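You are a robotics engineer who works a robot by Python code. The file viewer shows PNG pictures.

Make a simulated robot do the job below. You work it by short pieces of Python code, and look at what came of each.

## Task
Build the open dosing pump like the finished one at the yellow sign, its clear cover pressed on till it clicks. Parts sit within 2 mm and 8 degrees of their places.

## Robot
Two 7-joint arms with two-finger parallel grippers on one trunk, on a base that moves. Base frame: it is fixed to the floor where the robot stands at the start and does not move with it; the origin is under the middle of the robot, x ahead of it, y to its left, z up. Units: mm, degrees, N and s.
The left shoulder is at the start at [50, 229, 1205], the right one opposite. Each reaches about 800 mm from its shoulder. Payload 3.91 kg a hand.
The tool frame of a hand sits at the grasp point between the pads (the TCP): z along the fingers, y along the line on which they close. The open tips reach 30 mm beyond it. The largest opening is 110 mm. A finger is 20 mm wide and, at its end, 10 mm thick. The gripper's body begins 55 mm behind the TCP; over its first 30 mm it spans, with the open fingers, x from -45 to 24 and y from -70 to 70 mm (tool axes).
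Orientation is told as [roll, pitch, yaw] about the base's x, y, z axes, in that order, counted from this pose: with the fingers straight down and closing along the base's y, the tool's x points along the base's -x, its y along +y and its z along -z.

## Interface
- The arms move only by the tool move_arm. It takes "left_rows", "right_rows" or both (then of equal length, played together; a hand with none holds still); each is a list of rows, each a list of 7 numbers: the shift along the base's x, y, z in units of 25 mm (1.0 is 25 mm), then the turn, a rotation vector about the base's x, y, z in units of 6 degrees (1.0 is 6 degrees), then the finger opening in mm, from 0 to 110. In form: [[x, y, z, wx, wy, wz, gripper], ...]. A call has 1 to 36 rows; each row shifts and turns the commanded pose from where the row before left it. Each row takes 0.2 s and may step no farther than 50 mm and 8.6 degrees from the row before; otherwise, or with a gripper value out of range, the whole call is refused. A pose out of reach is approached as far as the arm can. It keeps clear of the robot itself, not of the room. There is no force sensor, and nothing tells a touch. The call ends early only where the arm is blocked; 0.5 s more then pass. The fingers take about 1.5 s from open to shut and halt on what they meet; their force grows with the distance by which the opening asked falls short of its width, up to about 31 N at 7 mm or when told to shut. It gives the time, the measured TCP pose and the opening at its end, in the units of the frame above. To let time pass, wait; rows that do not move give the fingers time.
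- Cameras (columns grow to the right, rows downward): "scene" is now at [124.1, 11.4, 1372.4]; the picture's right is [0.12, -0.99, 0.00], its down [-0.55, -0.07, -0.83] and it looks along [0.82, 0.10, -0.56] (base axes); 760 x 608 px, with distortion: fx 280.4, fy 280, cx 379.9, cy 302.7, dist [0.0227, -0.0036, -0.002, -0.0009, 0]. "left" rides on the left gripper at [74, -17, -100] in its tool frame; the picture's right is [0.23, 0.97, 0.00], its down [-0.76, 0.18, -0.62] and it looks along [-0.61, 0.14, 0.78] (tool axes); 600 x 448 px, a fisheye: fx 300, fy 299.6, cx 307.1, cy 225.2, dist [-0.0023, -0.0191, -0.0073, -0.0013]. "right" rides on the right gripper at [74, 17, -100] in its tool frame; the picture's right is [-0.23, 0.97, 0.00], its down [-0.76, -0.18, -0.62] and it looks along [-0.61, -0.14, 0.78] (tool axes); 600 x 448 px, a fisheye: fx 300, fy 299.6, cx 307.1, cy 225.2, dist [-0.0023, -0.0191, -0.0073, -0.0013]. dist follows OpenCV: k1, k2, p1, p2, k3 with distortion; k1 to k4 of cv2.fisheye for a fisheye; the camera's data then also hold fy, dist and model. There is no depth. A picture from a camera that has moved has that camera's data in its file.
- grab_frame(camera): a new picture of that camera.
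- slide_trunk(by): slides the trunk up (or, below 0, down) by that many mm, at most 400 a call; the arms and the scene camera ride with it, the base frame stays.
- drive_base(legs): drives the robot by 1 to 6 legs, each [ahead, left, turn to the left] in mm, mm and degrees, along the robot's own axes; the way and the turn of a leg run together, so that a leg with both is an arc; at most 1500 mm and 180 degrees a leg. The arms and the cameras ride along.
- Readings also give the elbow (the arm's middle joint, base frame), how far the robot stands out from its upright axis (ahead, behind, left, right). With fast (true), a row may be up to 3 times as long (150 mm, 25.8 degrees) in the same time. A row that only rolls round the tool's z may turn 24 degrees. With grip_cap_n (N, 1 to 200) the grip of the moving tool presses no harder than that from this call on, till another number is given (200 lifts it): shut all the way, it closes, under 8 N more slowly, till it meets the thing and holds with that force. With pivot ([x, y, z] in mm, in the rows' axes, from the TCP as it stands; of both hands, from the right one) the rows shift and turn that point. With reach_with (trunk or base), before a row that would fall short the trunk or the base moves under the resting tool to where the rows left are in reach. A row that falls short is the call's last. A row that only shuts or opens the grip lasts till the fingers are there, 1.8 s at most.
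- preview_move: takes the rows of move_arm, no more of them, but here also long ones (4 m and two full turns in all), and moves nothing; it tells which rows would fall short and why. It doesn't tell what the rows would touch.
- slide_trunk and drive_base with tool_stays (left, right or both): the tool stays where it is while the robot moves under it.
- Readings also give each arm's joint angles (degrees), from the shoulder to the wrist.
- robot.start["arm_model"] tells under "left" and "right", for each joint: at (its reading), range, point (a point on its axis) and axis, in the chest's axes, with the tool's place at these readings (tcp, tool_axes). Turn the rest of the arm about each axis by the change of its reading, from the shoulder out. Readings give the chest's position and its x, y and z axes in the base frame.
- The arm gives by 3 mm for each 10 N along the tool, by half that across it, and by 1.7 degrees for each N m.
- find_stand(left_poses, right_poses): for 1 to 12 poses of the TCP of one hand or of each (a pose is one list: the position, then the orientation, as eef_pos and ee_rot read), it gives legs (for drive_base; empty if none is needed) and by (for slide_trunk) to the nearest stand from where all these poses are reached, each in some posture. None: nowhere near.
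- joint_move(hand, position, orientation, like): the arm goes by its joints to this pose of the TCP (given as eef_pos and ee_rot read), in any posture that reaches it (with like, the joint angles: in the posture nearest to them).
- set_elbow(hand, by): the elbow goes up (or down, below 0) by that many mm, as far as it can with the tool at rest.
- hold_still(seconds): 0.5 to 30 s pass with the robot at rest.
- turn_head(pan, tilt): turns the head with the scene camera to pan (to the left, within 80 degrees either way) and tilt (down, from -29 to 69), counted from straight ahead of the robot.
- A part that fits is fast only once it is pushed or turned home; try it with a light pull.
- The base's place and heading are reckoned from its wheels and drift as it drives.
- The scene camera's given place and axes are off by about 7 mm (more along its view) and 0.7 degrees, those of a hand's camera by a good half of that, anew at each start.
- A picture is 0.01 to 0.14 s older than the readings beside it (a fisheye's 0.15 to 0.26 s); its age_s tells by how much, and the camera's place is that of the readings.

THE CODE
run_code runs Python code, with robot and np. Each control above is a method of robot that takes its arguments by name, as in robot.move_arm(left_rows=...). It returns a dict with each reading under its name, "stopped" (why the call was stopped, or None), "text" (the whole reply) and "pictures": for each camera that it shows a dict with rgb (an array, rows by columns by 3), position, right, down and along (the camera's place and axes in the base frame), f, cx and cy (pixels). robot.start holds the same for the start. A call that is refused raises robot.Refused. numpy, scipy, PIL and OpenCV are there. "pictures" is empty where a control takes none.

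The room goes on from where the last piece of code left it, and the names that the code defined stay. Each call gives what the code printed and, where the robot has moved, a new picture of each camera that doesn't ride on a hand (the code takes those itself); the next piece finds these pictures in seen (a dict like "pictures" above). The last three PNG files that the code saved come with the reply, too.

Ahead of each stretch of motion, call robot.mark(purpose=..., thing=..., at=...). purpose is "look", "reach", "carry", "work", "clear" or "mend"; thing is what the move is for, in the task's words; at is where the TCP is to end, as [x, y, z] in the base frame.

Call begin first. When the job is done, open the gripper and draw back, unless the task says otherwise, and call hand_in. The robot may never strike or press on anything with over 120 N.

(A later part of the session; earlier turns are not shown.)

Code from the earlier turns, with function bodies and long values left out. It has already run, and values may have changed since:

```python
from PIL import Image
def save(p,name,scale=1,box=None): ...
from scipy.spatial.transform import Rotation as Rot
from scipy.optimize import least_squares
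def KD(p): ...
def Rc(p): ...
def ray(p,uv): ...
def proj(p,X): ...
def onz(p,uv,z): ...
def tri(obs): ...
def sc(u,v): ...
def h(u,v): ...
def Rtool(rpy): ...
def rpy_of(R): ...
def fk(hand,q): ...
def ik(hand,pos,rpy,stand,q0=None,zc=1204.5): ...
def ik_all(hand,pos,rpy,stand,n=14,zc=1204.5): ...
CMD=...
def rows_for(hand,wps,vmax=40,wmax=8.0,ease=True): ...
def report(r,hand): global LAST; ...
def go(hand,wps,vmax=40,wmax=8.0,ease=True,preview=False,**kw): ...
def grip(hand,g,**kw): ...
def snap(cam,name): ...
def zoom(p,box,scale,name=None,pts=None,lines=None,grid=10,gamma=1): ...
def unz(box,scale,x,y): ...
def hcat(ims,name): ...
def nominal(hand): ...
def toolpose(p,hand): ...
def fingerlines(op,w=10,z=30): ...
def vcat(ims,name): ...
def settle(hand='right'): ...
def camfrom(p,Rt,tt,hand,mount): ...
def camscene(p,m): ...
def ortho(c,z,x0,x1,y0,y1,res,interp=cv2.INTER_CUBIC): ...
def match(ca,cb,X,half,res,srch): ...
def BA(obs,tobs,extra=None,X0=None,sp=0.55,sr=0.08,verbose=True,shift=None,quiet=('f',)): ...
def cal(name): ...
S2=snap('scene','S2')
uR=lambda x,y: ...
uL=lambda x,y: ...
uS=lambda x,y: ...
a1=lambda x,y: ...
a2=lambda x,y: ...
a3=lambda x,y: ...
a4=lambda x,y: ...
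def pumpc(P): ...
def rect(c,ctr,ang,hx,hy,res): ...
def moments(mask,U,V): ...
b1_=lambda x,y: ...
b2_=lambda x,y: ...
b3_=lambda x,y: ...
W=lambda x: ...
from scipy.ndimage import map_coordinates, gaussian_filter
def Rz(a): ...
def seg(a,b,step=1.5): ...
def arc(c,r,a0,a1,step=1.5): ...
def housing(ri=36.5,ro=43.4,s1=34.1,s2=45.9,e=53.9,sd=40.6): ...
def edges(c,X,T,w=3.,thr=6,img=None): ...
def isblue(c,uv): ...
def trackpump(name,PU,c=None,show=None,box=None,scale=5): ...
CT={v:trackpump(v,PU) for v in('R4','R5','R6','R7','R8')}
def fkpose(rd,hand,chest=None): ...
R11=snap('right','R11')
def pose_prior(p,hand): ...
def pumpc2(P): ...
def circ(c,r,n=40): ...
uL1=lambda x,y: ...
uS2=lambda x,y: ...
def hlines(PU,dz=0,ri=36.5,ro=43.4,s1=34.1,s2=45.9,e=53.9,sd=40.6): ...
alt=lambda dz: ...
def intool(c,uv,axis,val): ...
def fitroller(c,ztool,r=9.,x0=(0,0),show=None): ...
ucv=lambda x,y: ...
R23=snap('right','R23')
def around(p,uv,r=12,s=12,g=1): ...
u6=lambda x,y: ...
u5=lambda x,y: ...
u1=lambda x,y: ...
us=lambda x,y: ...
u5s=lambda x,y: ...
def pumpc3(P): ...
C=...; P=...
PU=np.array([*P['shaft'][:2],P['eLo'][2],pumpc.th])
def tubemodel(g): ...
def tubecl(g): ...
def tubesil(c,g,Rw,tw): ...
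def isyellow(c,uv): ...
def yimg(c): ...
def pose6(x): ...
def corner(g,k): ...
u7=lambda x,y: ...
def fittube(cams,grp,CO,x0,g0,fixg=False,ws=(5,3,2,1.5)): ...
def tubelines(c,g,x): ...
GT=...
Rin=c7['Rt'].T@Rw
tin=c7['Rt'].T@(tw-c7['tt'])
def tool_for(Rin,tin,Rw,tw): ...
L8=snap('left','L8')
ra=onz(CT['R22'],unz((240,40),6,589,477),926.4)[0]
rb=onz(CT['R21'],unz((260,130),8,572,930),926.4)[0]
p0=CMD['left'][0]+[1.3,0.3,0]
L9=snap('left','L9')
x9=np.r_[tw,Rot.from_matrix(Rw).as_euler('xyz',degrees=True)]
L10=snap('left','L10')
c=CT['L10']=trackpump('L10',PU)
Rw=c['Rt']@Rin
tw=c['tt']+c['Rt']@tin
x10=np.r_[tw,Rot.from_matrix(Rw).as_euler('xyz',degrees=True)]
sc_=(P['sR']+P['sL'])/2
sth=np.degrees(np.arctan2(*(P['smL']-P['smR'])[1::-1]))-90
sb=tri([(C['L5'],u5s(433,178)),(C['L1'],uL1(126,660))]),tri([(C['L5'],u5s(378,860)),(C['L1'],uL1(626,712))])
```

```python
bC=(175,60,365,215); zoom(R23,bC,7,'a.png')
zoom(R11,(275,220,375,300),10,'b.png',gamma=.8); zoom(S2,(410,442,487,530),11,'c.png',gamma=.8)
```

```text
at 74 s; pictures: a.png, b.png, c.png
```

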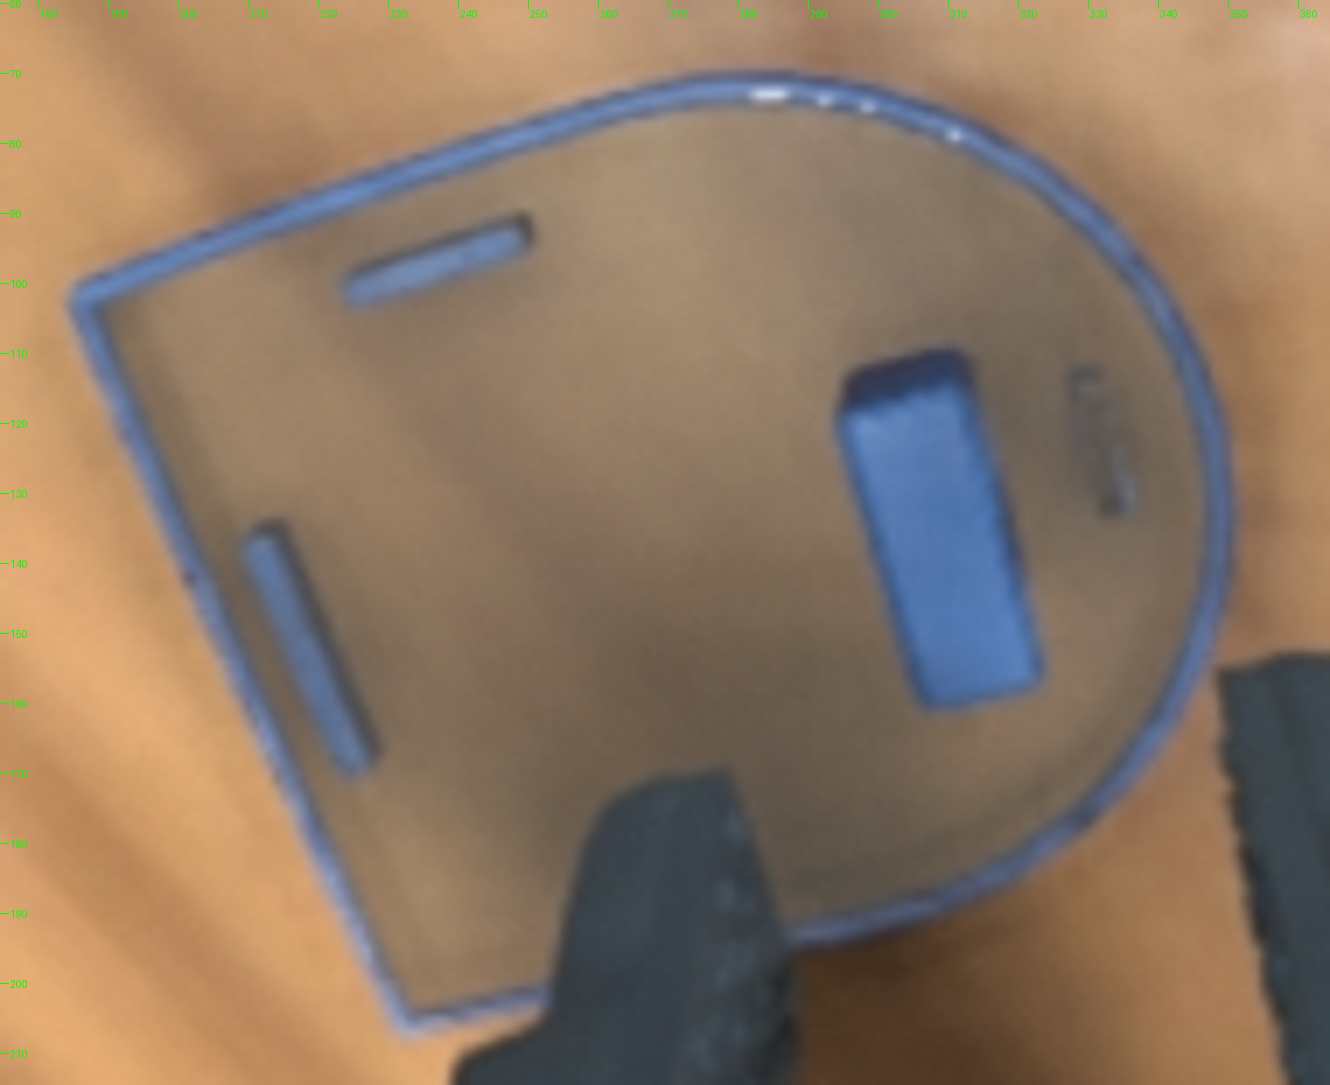

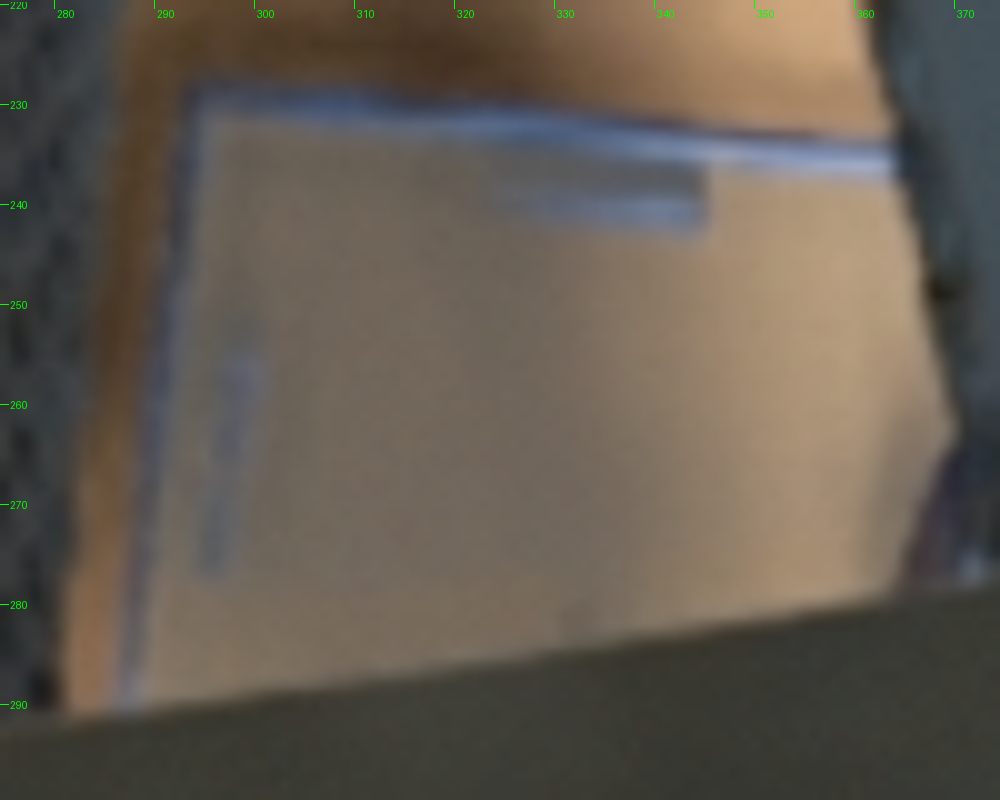

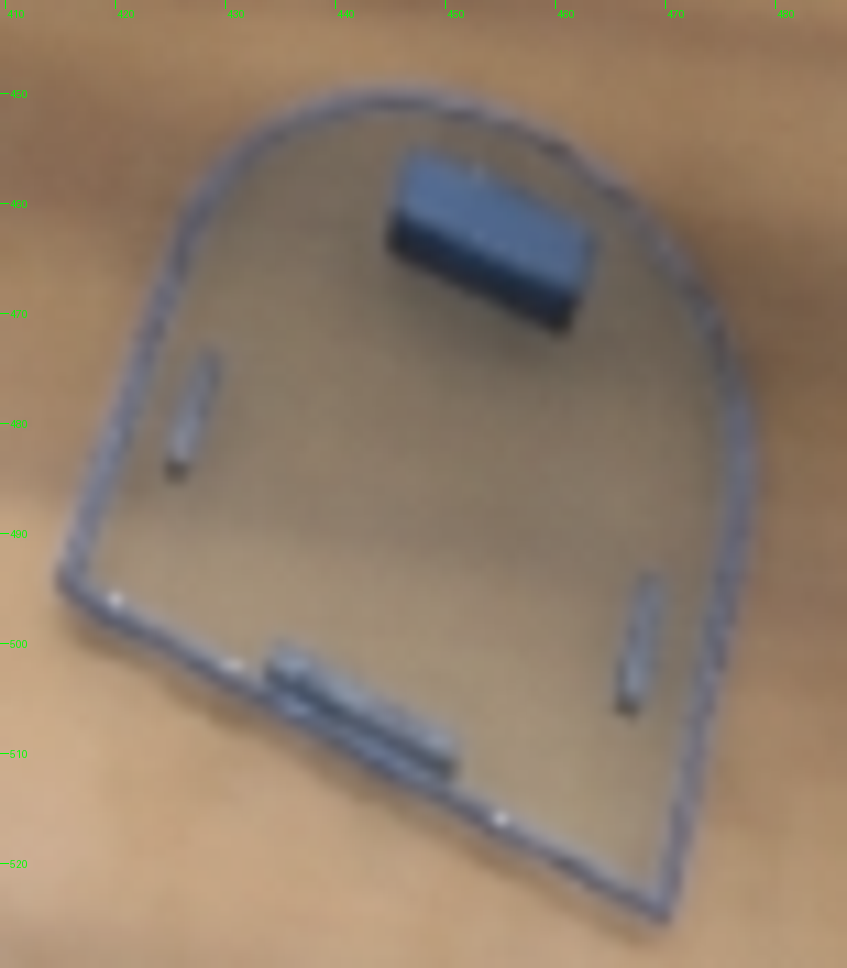

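```python
def rimmodel(Rr,xe,n=1):
    a=np.radians(np.linspace(90,270,50)); s=np.linspace(0.02,0.93,16); t=np.linspace(-.92,.92,28)
    return np.vstack([np.c_[Rr*np.cos(a),Rr*np.sin(a),0*a,-np.sin(a),np.cos(a),0*a]]+[np.c_[s*xe,0*s+k*Rr,0*s,1+0*s,0*s,0*s] for k in(1,-1)]+[np.c_[0*t+xe,t*Rr,0*t,0*t,1+0*t,0*t]])
def ridge(c,X,T,w,thr=15):
    a=c['rgb'].astype(float); im=gaussian_filter((a[...,2]-a[...,0])/(a.sum(2)+30)*300,.8)
    u=proj(c,X); t=proj(c,X+.2*T)-u; t/=np.linalg.norm(t,axis=1)[:,None]; n=np.c_[-t[:,1],t[:,0]]
    s=np.arange(-w-4,w+4.01,.125); Q=u[:,None,:]+s[None,:,None]*n[:,None,:]; I=map_coordinates(im,[Q[...,1],Q[...,0]],order=3,mode='nearest')
    k=32; G=I[:,k:-k]-np.maximum(I[:,:-2*k],I[:,2*k:])*.0-(I[:,:-2*k]+I[:,2*k:])/2; s2=s[k:-k]; i=G.argmax(1); ii=np.arange(len(i))
    con=I[:,k:-k][ii,i]-np.maximum(I[:,:-2*k],I[:,2*k:])[ii,i]
    ok=(i>0)&(i<len(s2)-1)&(con>thr)&(u[:,0]>5)&(u[:,1]>5)&(u[:,0]<im.shape[1]-6)&(u[:,1]<im.shape[0]-6)
    return u+s2[i][:,None]*n,n,ok
def fitrim(cams,grp,x0,g0,fixg=False,ws=(4,2.5,1.5,1.5),prior=None,extra=None):
    ng=len(x0); x=np.r_[g0,np.ravel(x0)]; n0=len(g0); xi=x.copy()
    def pts(x,v):
        Rw,tw=pose6(x[n0+6*grp[v]:]); E=rimmodel(*x[:2]); return E[:,:3]@Rw.T+tw,E[:,3:]@Rw.T
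    for w in ws:
        ED={v:ridge(c,*pts(x,v),w) for v,c in cams.items()}
        def f(x):
            r=[((proj(c,pts(x,v)[0])-ED[v][0])*ED[v][1]).sum(1)[ED[v][2]]/.7 for v,c in cams.items()]
            r.append((x[:n0]-g0)/(.02 if fixg else 3))
            if prior is not None: r.append((x[n0:]-xi[n0:])/np.ravel(prior))
            if extra: r.append(extra(x))
            return np.concatenate(r)
        s=least_squares(f,x,loss='soft_l1',f_scale=.7); x=s.x
    sd=np.sqrt(np.diag(np.linalg.pinv(s.jac.T@s.jac)))
    print('g',np.round(x[:n0],2).tolist(),np.round(sd[:n0],2).tolist(),{v:int(ED[v][2].sum()) for v in cams},'med',np.round(np.median(np.abs(s.fun))*.7,2))
    for i in range(ng): print('pose',np.round(x[n0+6*i:n0+6+6*i],2).tolist(),np.round(sd[n0+6*i:n0+6+6*i],2).tolist())
    return x[:n0],x[n0:].reshape(-1,6),ED
c23=cal('R23'); print(onz(c23,h(873,91),863.0),P['plFR'])
# tie R23 to the pump's plate corner
uc=lambda x,y:unz(bC,7,x,y)
cv={'R4':C['R4'],'R23':c23,'S2':C['S2'],'R11':C['R11'],'L1':C['L1'],'R16':C['R16']}
GC,XC,ED=fitrim(cv,{v:0 for v in cv},[[657,90.5,866,0,0,165.8]],np.array([42.7,53.]))
Rw,tw=pose6(XC[0]); loc=lambda X:(np.array(X)-tw)@Rw
us2=lambda x,y:unz((410,442),11,x,y)
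for n,a,b,d in[('knob',uc(941,548),ucv(700,545),us2(494,219)),('ribL',uc(436,266),ucv(394,187),us2(193,408)),('ribE',uc(307,655),ucv(174,455),us2(366,706)),('ribR',None,ucv(394,727),us2(641,638)),('ribF',uc(1101,442),ucv(850,492),None)]:
    o=[(cc,u) for cc,u in((c23,a),(C['R4'],b),(C['S2'],d)) if u is not None]; X,e=tri(o); print(n,X,loc(X),e)
hcat([Image.fromarray(rect(c23,tw+[0,0,-1.5],XC[0][5],58,48,.1)[0])],'a.png')
zoom(R23,bC,7,'b.png',lines=[proj(c23,rimmodel(*GC)[a:b,:3]@Rw.T+tw) for a,b in((0,50),(50,66),(66,82),(82,110))])
```

```text
[[775.6 101.  863. ]] [774.6 100.5 863.1]
g [43.45, 53.77] [0.13, 0.18] {'R4': 102, 'R23': 101, 'S2': 90, 'R11': 37, 'L1': 69, 'R16': 40} med 0.25
pose [657.17, 89.17, 867.18, -0.26, 0.19, 165.53] [0.18, 0.13, 0.25, 0.29, 0.27, 0.15]
knob [674.8  84.7 881.4] [-18.2  -0.1  14.2] [array([0.1, 0.7]), array([ 0.1, -0.3]), array([-0.1, -0. ])]
ribL [645.6 127.3 863.7] [ 20.7 -34.   -3.6] [array([-0. ,  0.1]), array([-0.1, -0.3]), array([ 0.2, -0. ])]
ribE [611.1 100.8 863.7] [47.6  0.2 -3.3] [array([0.4, 0.6]), array([-0. , -0.2]), array([-0.2, -0. ])]
ribR [628.4  61.1 864.4] [20.9 34.4 -2.6] [array([-0.2, -0.4]), array([ 0.3, -0.1])]
ribF [690.7  84.4 872.6] [-33.7  -3.8   5.3] [array([-0.2, -0.1]), array([0.1, 0.1])]
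at 74 s; pictures: a.png, b.png
```

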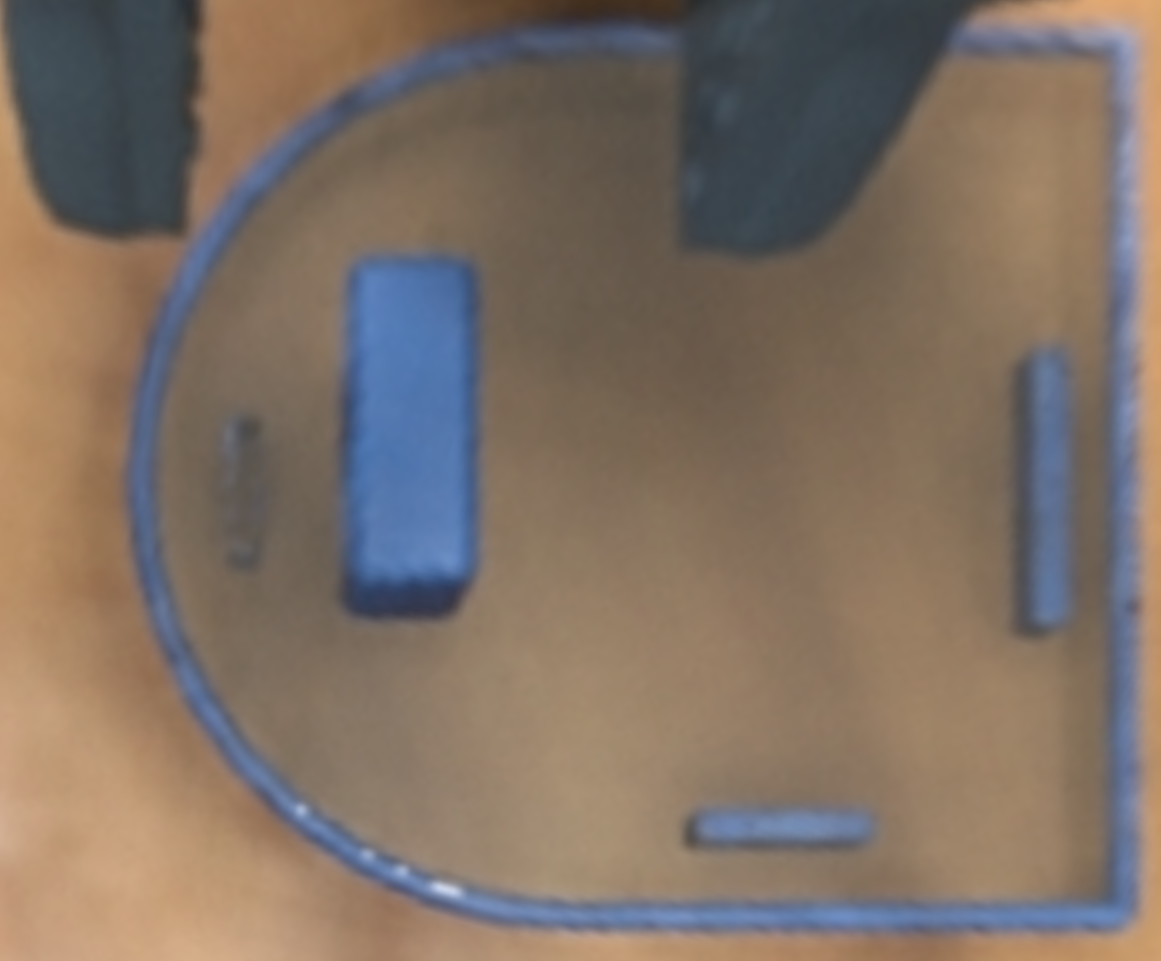

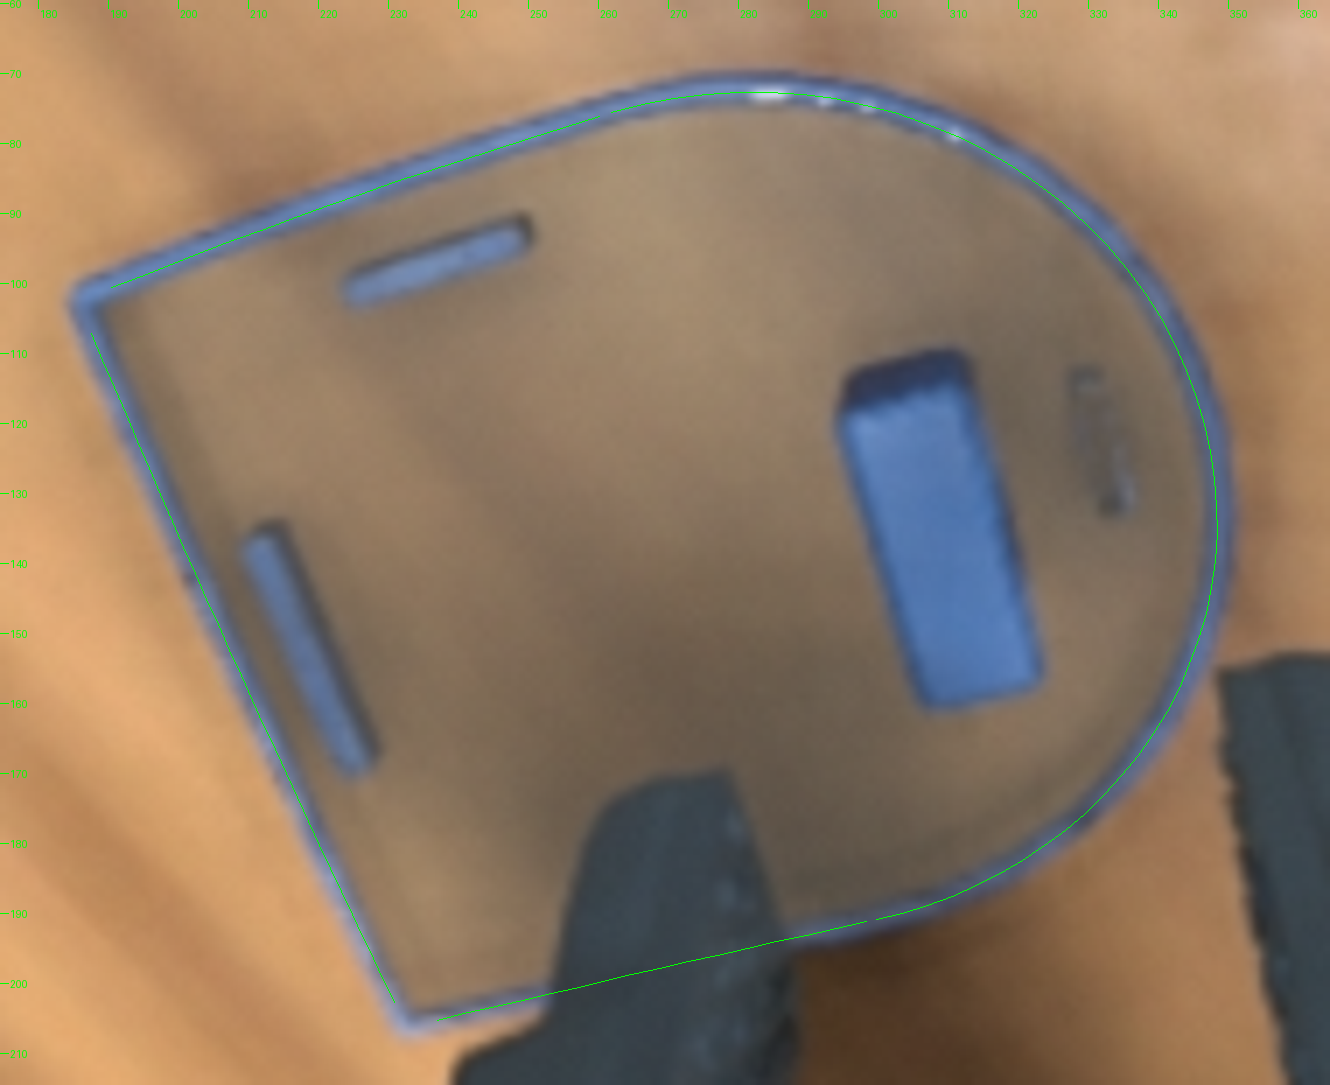

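```python
robot.mark(purpose='clear',thing='tube',at=[790,370,1050])
go('left',[([863.3,181.7,941.5],None,0)])
grip('left',20)
Rpark=Rot.from_euler('x',-20,degrees=True).as_matrix()@Rtool([0,0,-78])
wps=[([863.3,181.7,975],None,20),([850,230,1020],[0,0,-82],35),([795,365,1050],Rpark,70)]
go('left',wps,preview=True); go('left',wps,vmax=35)
settle('left')
L11=snap('left','L11'); save(L11,'a.png',2); c=CT['L11']=trackpump('L11',PU)
xt=np.r_[PU[:3]+Rz(PU[3])@[39.8,0,-1.4],0,0,PU[3]]
u=proj(c,PU[:3])[0]; bL=(int(u[0])-60,int(u[1])-50,int(u[0])+70,int(u[1])+60); zoom(L11,bL,9,'b.png',lines=tubelines(c,GT,xt))
```

```text
t 74.0 stopped None left [863.7, 182.2, 941.0] [-0.1, 0.0, -84.8] open 8.8 q [82.7, -5.2, -91.5, 39.0, 86.0, -83.8, -45.7] chest [284.0, 141.8, 1203.6] | cmd [863.3 181.7 941.5] [ -0.1   0.  -85. ]
t 74.6 stopped None left [862.2, 180.0, 940.9] [-0.1, 0.0, -85.4] open 19.9 q [82.6, -5.2, -91.5, 39.2, 86.0, -83.8, -46.0] chest [283.7, 141.4, 1203.8] | cmd [863.3 181.7 941.5] [ -0.1   0.  -85. ]
8 every row is in reach
t 77.0 stopped None left [796.0, 362.5, 1049.2] [-4.2, -19.7, -77.2] open 69.9 q [84.7, 40.6, -77.7, 81.8, 101.0, -86.4, -42.2] chest [284.3, 140.4, 1205.5] | cmd [ 795.  365. 1050.] [ -4.3 -19.5 -77.3]
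t 77.5 stopped None left [795.8, 362.5, 1048.9] [-4.4, -19.7, -77.2] open 69.9 q [84.7, 40.6, -77.7, 81.8, 101.1, -86.4, -42.2] chest [284.2, 140.5, 1205.5] | cmd [ 795.  365. 1050.] [ -4.3 -19.5 -77.3]
L11 tool [795.25, 362.59, 1048.37] [-4.32, -19.55, -77.19] d [-0.3, -0.04, -0.12, 0.11, -0.04, -0.03] n 294 med 0.25 cmd [ 795.  365. 1050.]
at 77 s; pictures: scene, a.png, b.png
```

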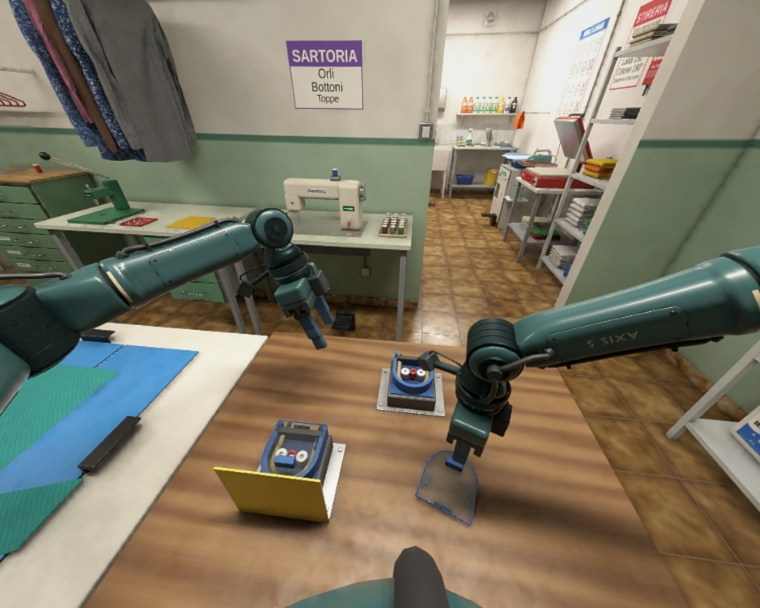

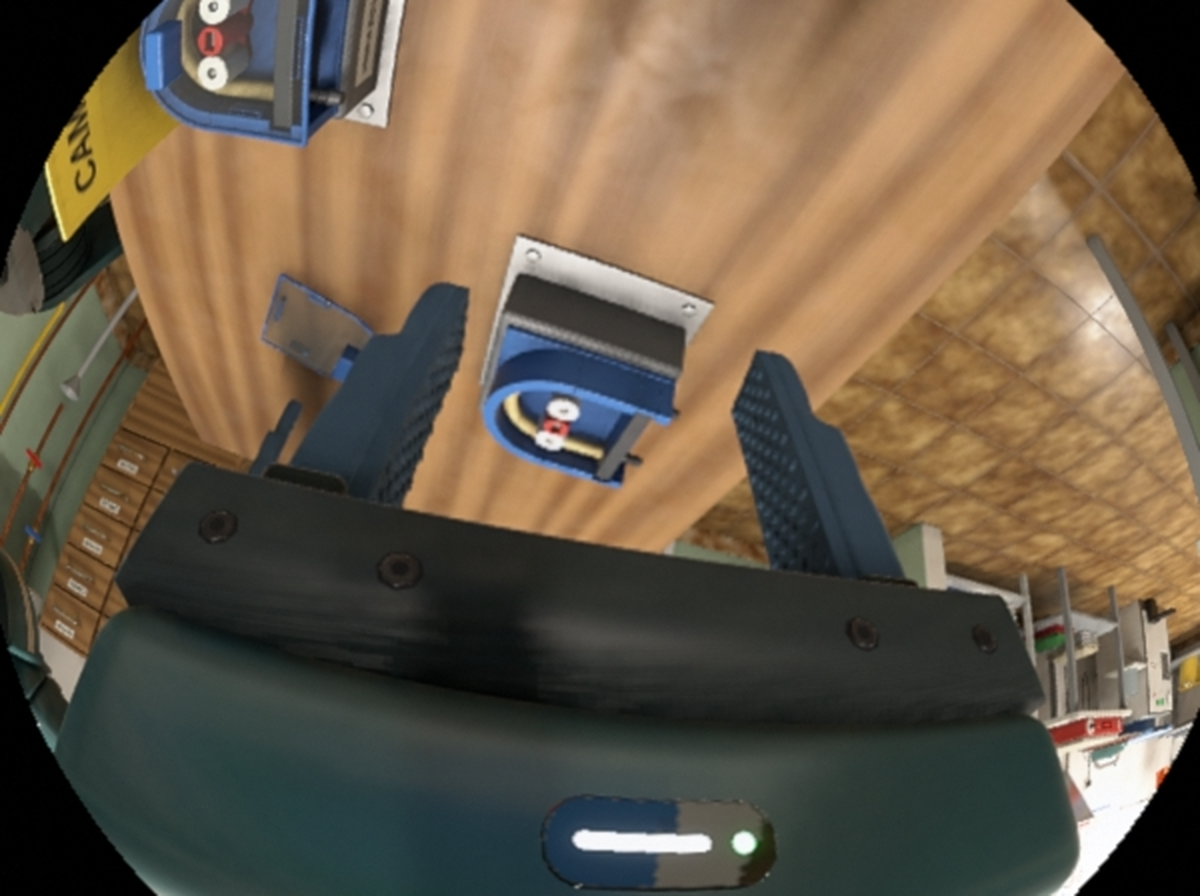

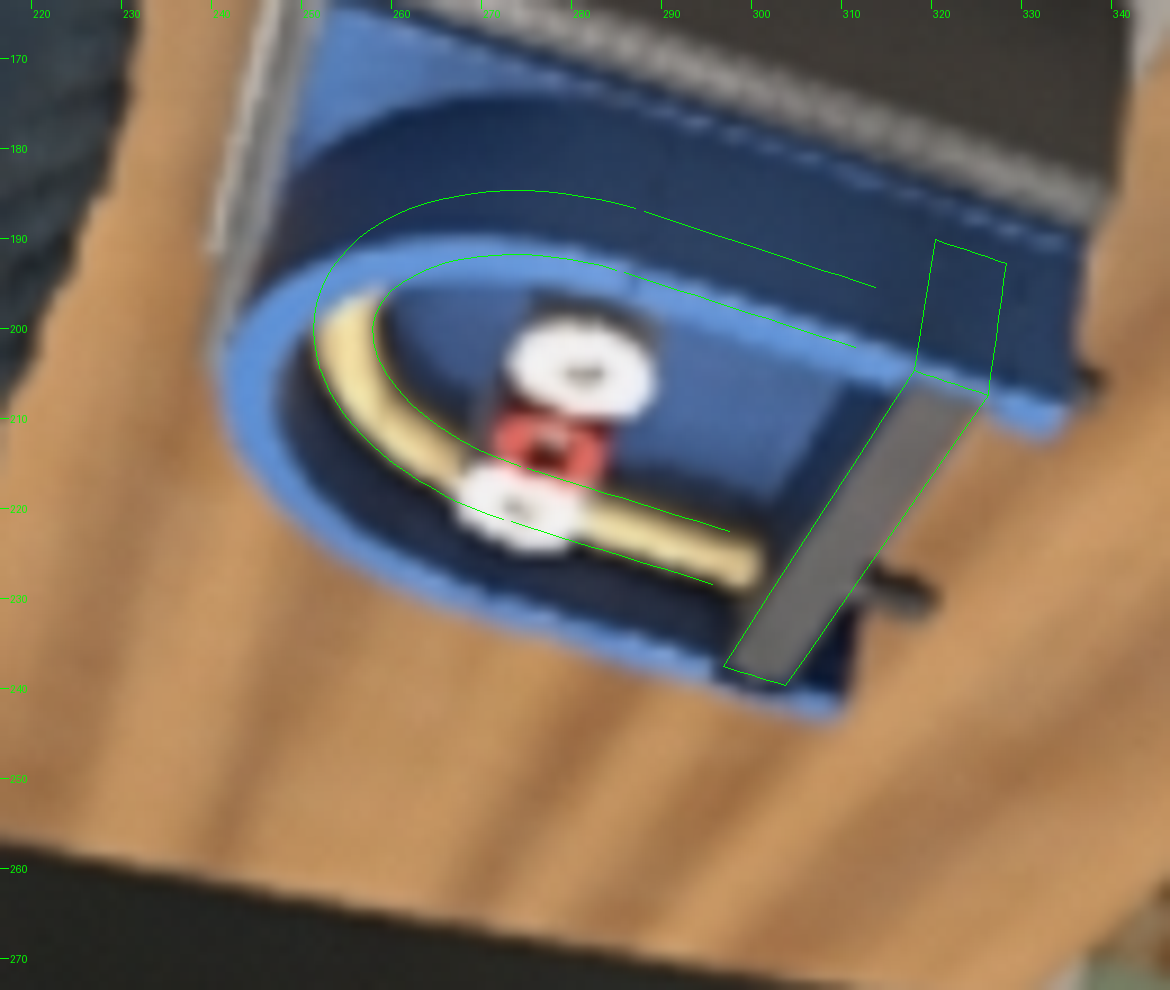

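```python
off=c23['tt']-CMD['right'][0]; print(c23['tt'],off,rpy_of(c23['Rt']))
kn=onz(c23,uc(941,548),881.4)[0]; print(kn)
t=np.array([kn[0],kn[1],898.6])-off*[.7,.7,1]
robot.mark(purpose='reach',thing='clear cover',at=[674.8,84.7,898.6])
go('right',[([t[0],t[1],920],[-0.2,0.0,-104.4],28),(t,None,26)],vmax=18)
grip('right',0)
settle()
R24=snap('right','R24'); c24=cal('R24'); print(c24['tt'],rpy_of(c24['Rt']))
_,X24,ED=fitrim({'R24':c24},{'R24':0},[XC[0]],GC,fixg=True,prior=[3,3,1,.5,.5,2])
def rimlines(c,x):
    Rw,tw=pose6(x); return [proj(c,rimmodel(*GC)[a:b,:3]@Rw.T+tw) for a,b in((0,50),(50,66),(66,82),(82,110))]
zoom(R24,(130,70,390,290),5,'a.png',grid=20,pts=ED['R24'][0][ED['R24'][2]])
```

```text
[676.5  79.5 955.8] [-1.5 -0.5  0.8] [   0.     0.2 -106. ]
[675.   85.1 881.4]
t 78.8 stopped None right [675.0, 85.8, 898.8] [0.0, 0.0, -104.5] open 26.3 q [103.4, 22.4, -128.7, 110.5, -89.0, 54.6, 13.3] chest [283.9, 140.5, 1207.0] | cmd [676.   85.4 897.8] [  -0.2    0.  -104.4]
t 79.5 stopped None right [675.1, 86.0, 898.8] [0.1, 0.0, -104.5] open 10.8 q [103.4, 22.4, -128.7, 110.5, -89.1, 54.6, 13.4] chest [284.0, 140.3, 1206.9] | cmd [676.   85.4 897.8] [  -0.2    0.  -104.4]
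t 80.0 stopped None right [675.1, 86.0, 898.8] [0.1, 0.0, -104.5] open 10.8 q [103.4, 22.4, -128.7, 110.6, -89.1, 54.6, 13.4] chest [284.0, 140.4, 1206.9] | cmd [676.   85.4 897.8] [  -0.2    0.  -104.4]
[675.2  85.2 899.4] [  -0.    -0.  -104.5]
g [43.45, 53.77] [0.02, 0.02] {'R24': 86} med 0.1
pose [657.85, 89.66, 867.78, -0.05, 0.01, 165.49] [0.09, 0.12, 0.26, 0.22, 0.29, 0.19]
at 80 s; pictures: scene, a.png
```

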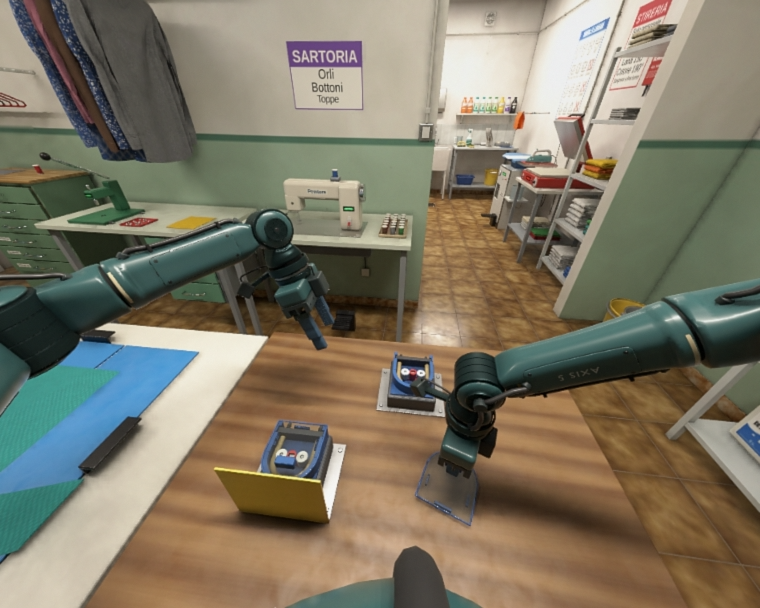

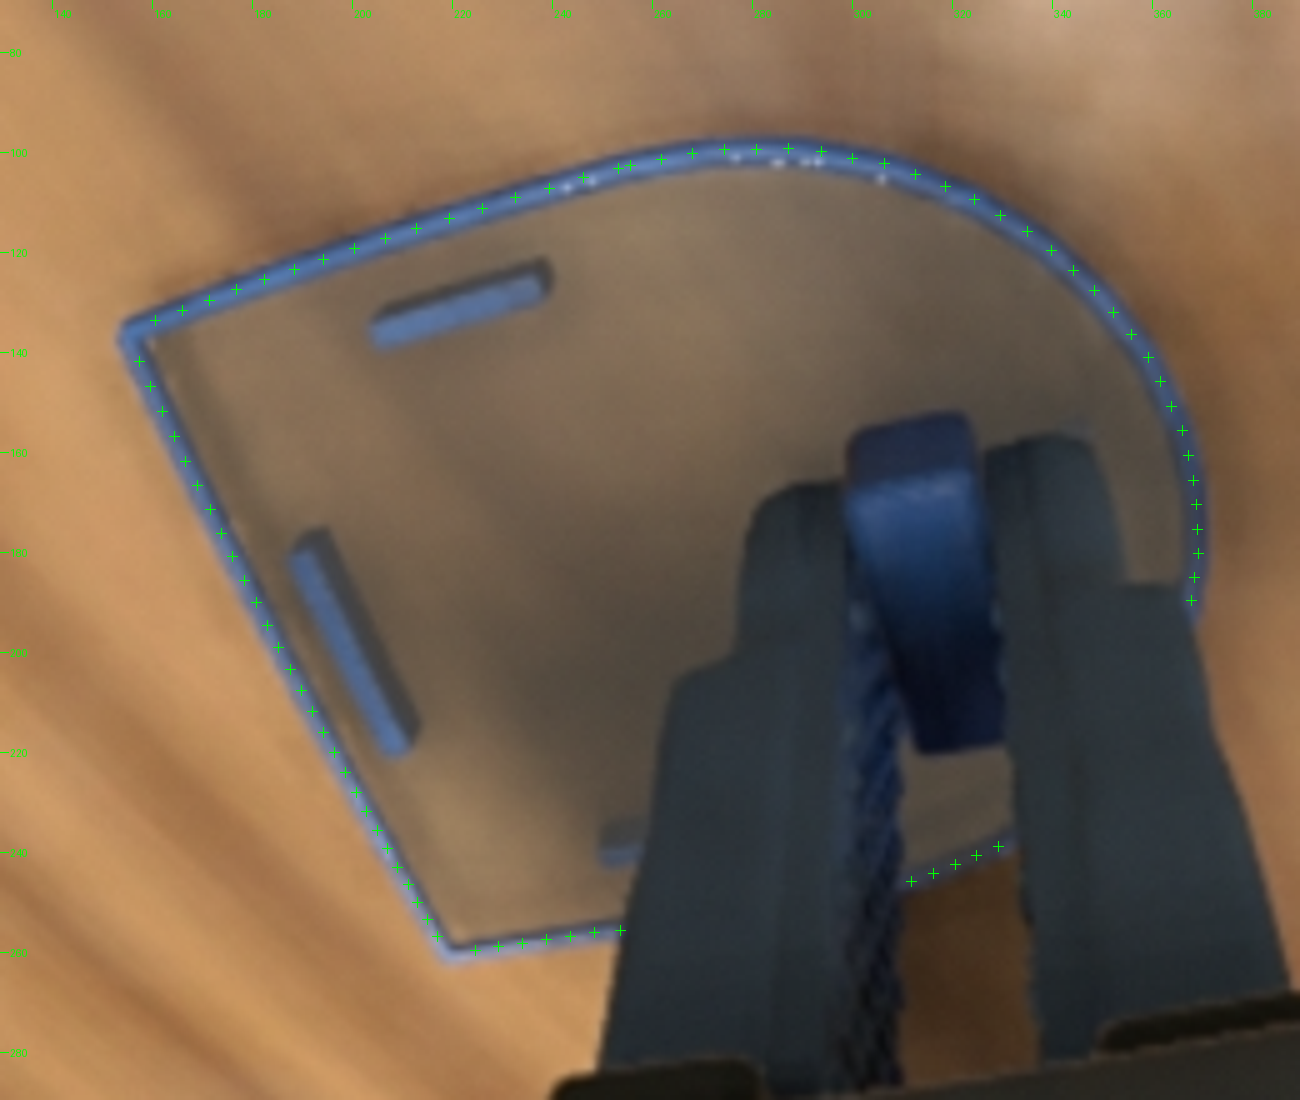

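```python
Rw,tw=pose6(X24[0]); RinC=c24['Rt'].T@Rw; tinC=c24['Rt'].T@(tw-c24['tt']); print(tinC,np.round(RinC,3).tolist())
tg,rp=tool_for(RinC,tinC,Rz(PU[3]),PU[:3]+[0,0,13]); print(tg,rp)
wps=[([677,86,940],[-0.1,0,-106],0),([725,120,995],[0,0,-180],0),([800,172,992],[0,0,-255],0),(tg+[0.6,0,10],[0,0,rp[2]],0),(tg+[0.6,0,0],None,0)]
go('right',wps,preview=True,vmax=30)
robot.mark(purpose='carry',thing='clear cover',at=[float(tg[0]),float(tg[1]),964])
go('right',wps,vmax=30)
settle()
R25=snap('right','R25'); L12=snap('left','L12'); c=cal('R25'); print(c['tt'],rpy_of(c['Rt']))
bV=(130,70,390,290); zoom(R25,bV,5,'a.png',grid=20); zoom(R25,bV,5,'b.png',grid=20,lines=[proj(c,hlines(PU))]); zoom(L12,bL,9,'c.png')
```

```text
[  0.  -17.9  31.6] [[0.001, -1.0, -0.002], [-1.0, -0.001, -0.0], [0.0, 0.002, -1.0]]
[805.3 175.4 973.7] [-0.  -0.1 95.6]
23 every row is in reach
t 85.1 stopped None right [806.2, 176.4, 974.5] [0.1, -0.1, 95.4] open 10.8 q [108.0, 2.2, -128.7, 70.5, -56.8, 63.3, 143.7] chest [283.5, 140.8, 1204.3] | cmd [805.9 175.4 973.7] [ 0.   0.  95.6]
t 85.6 stopped None right [806.3, 176.3, 974.3] [0.1, -0.1, 95.6] open 10.8 q [108.0, 2.2, -128.7, 70.4, -56.8, 63.4, 143.5] chest [283.4, 140.8, 1204.3] | cmd [805.9 175.4 973.7] [ 0.   0.  95.6]
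[806.1 176.1 974.5] [ 0.1 -0.1 95.6]
at 86 s; pictures: scene, a.png, b.png, c.png
```

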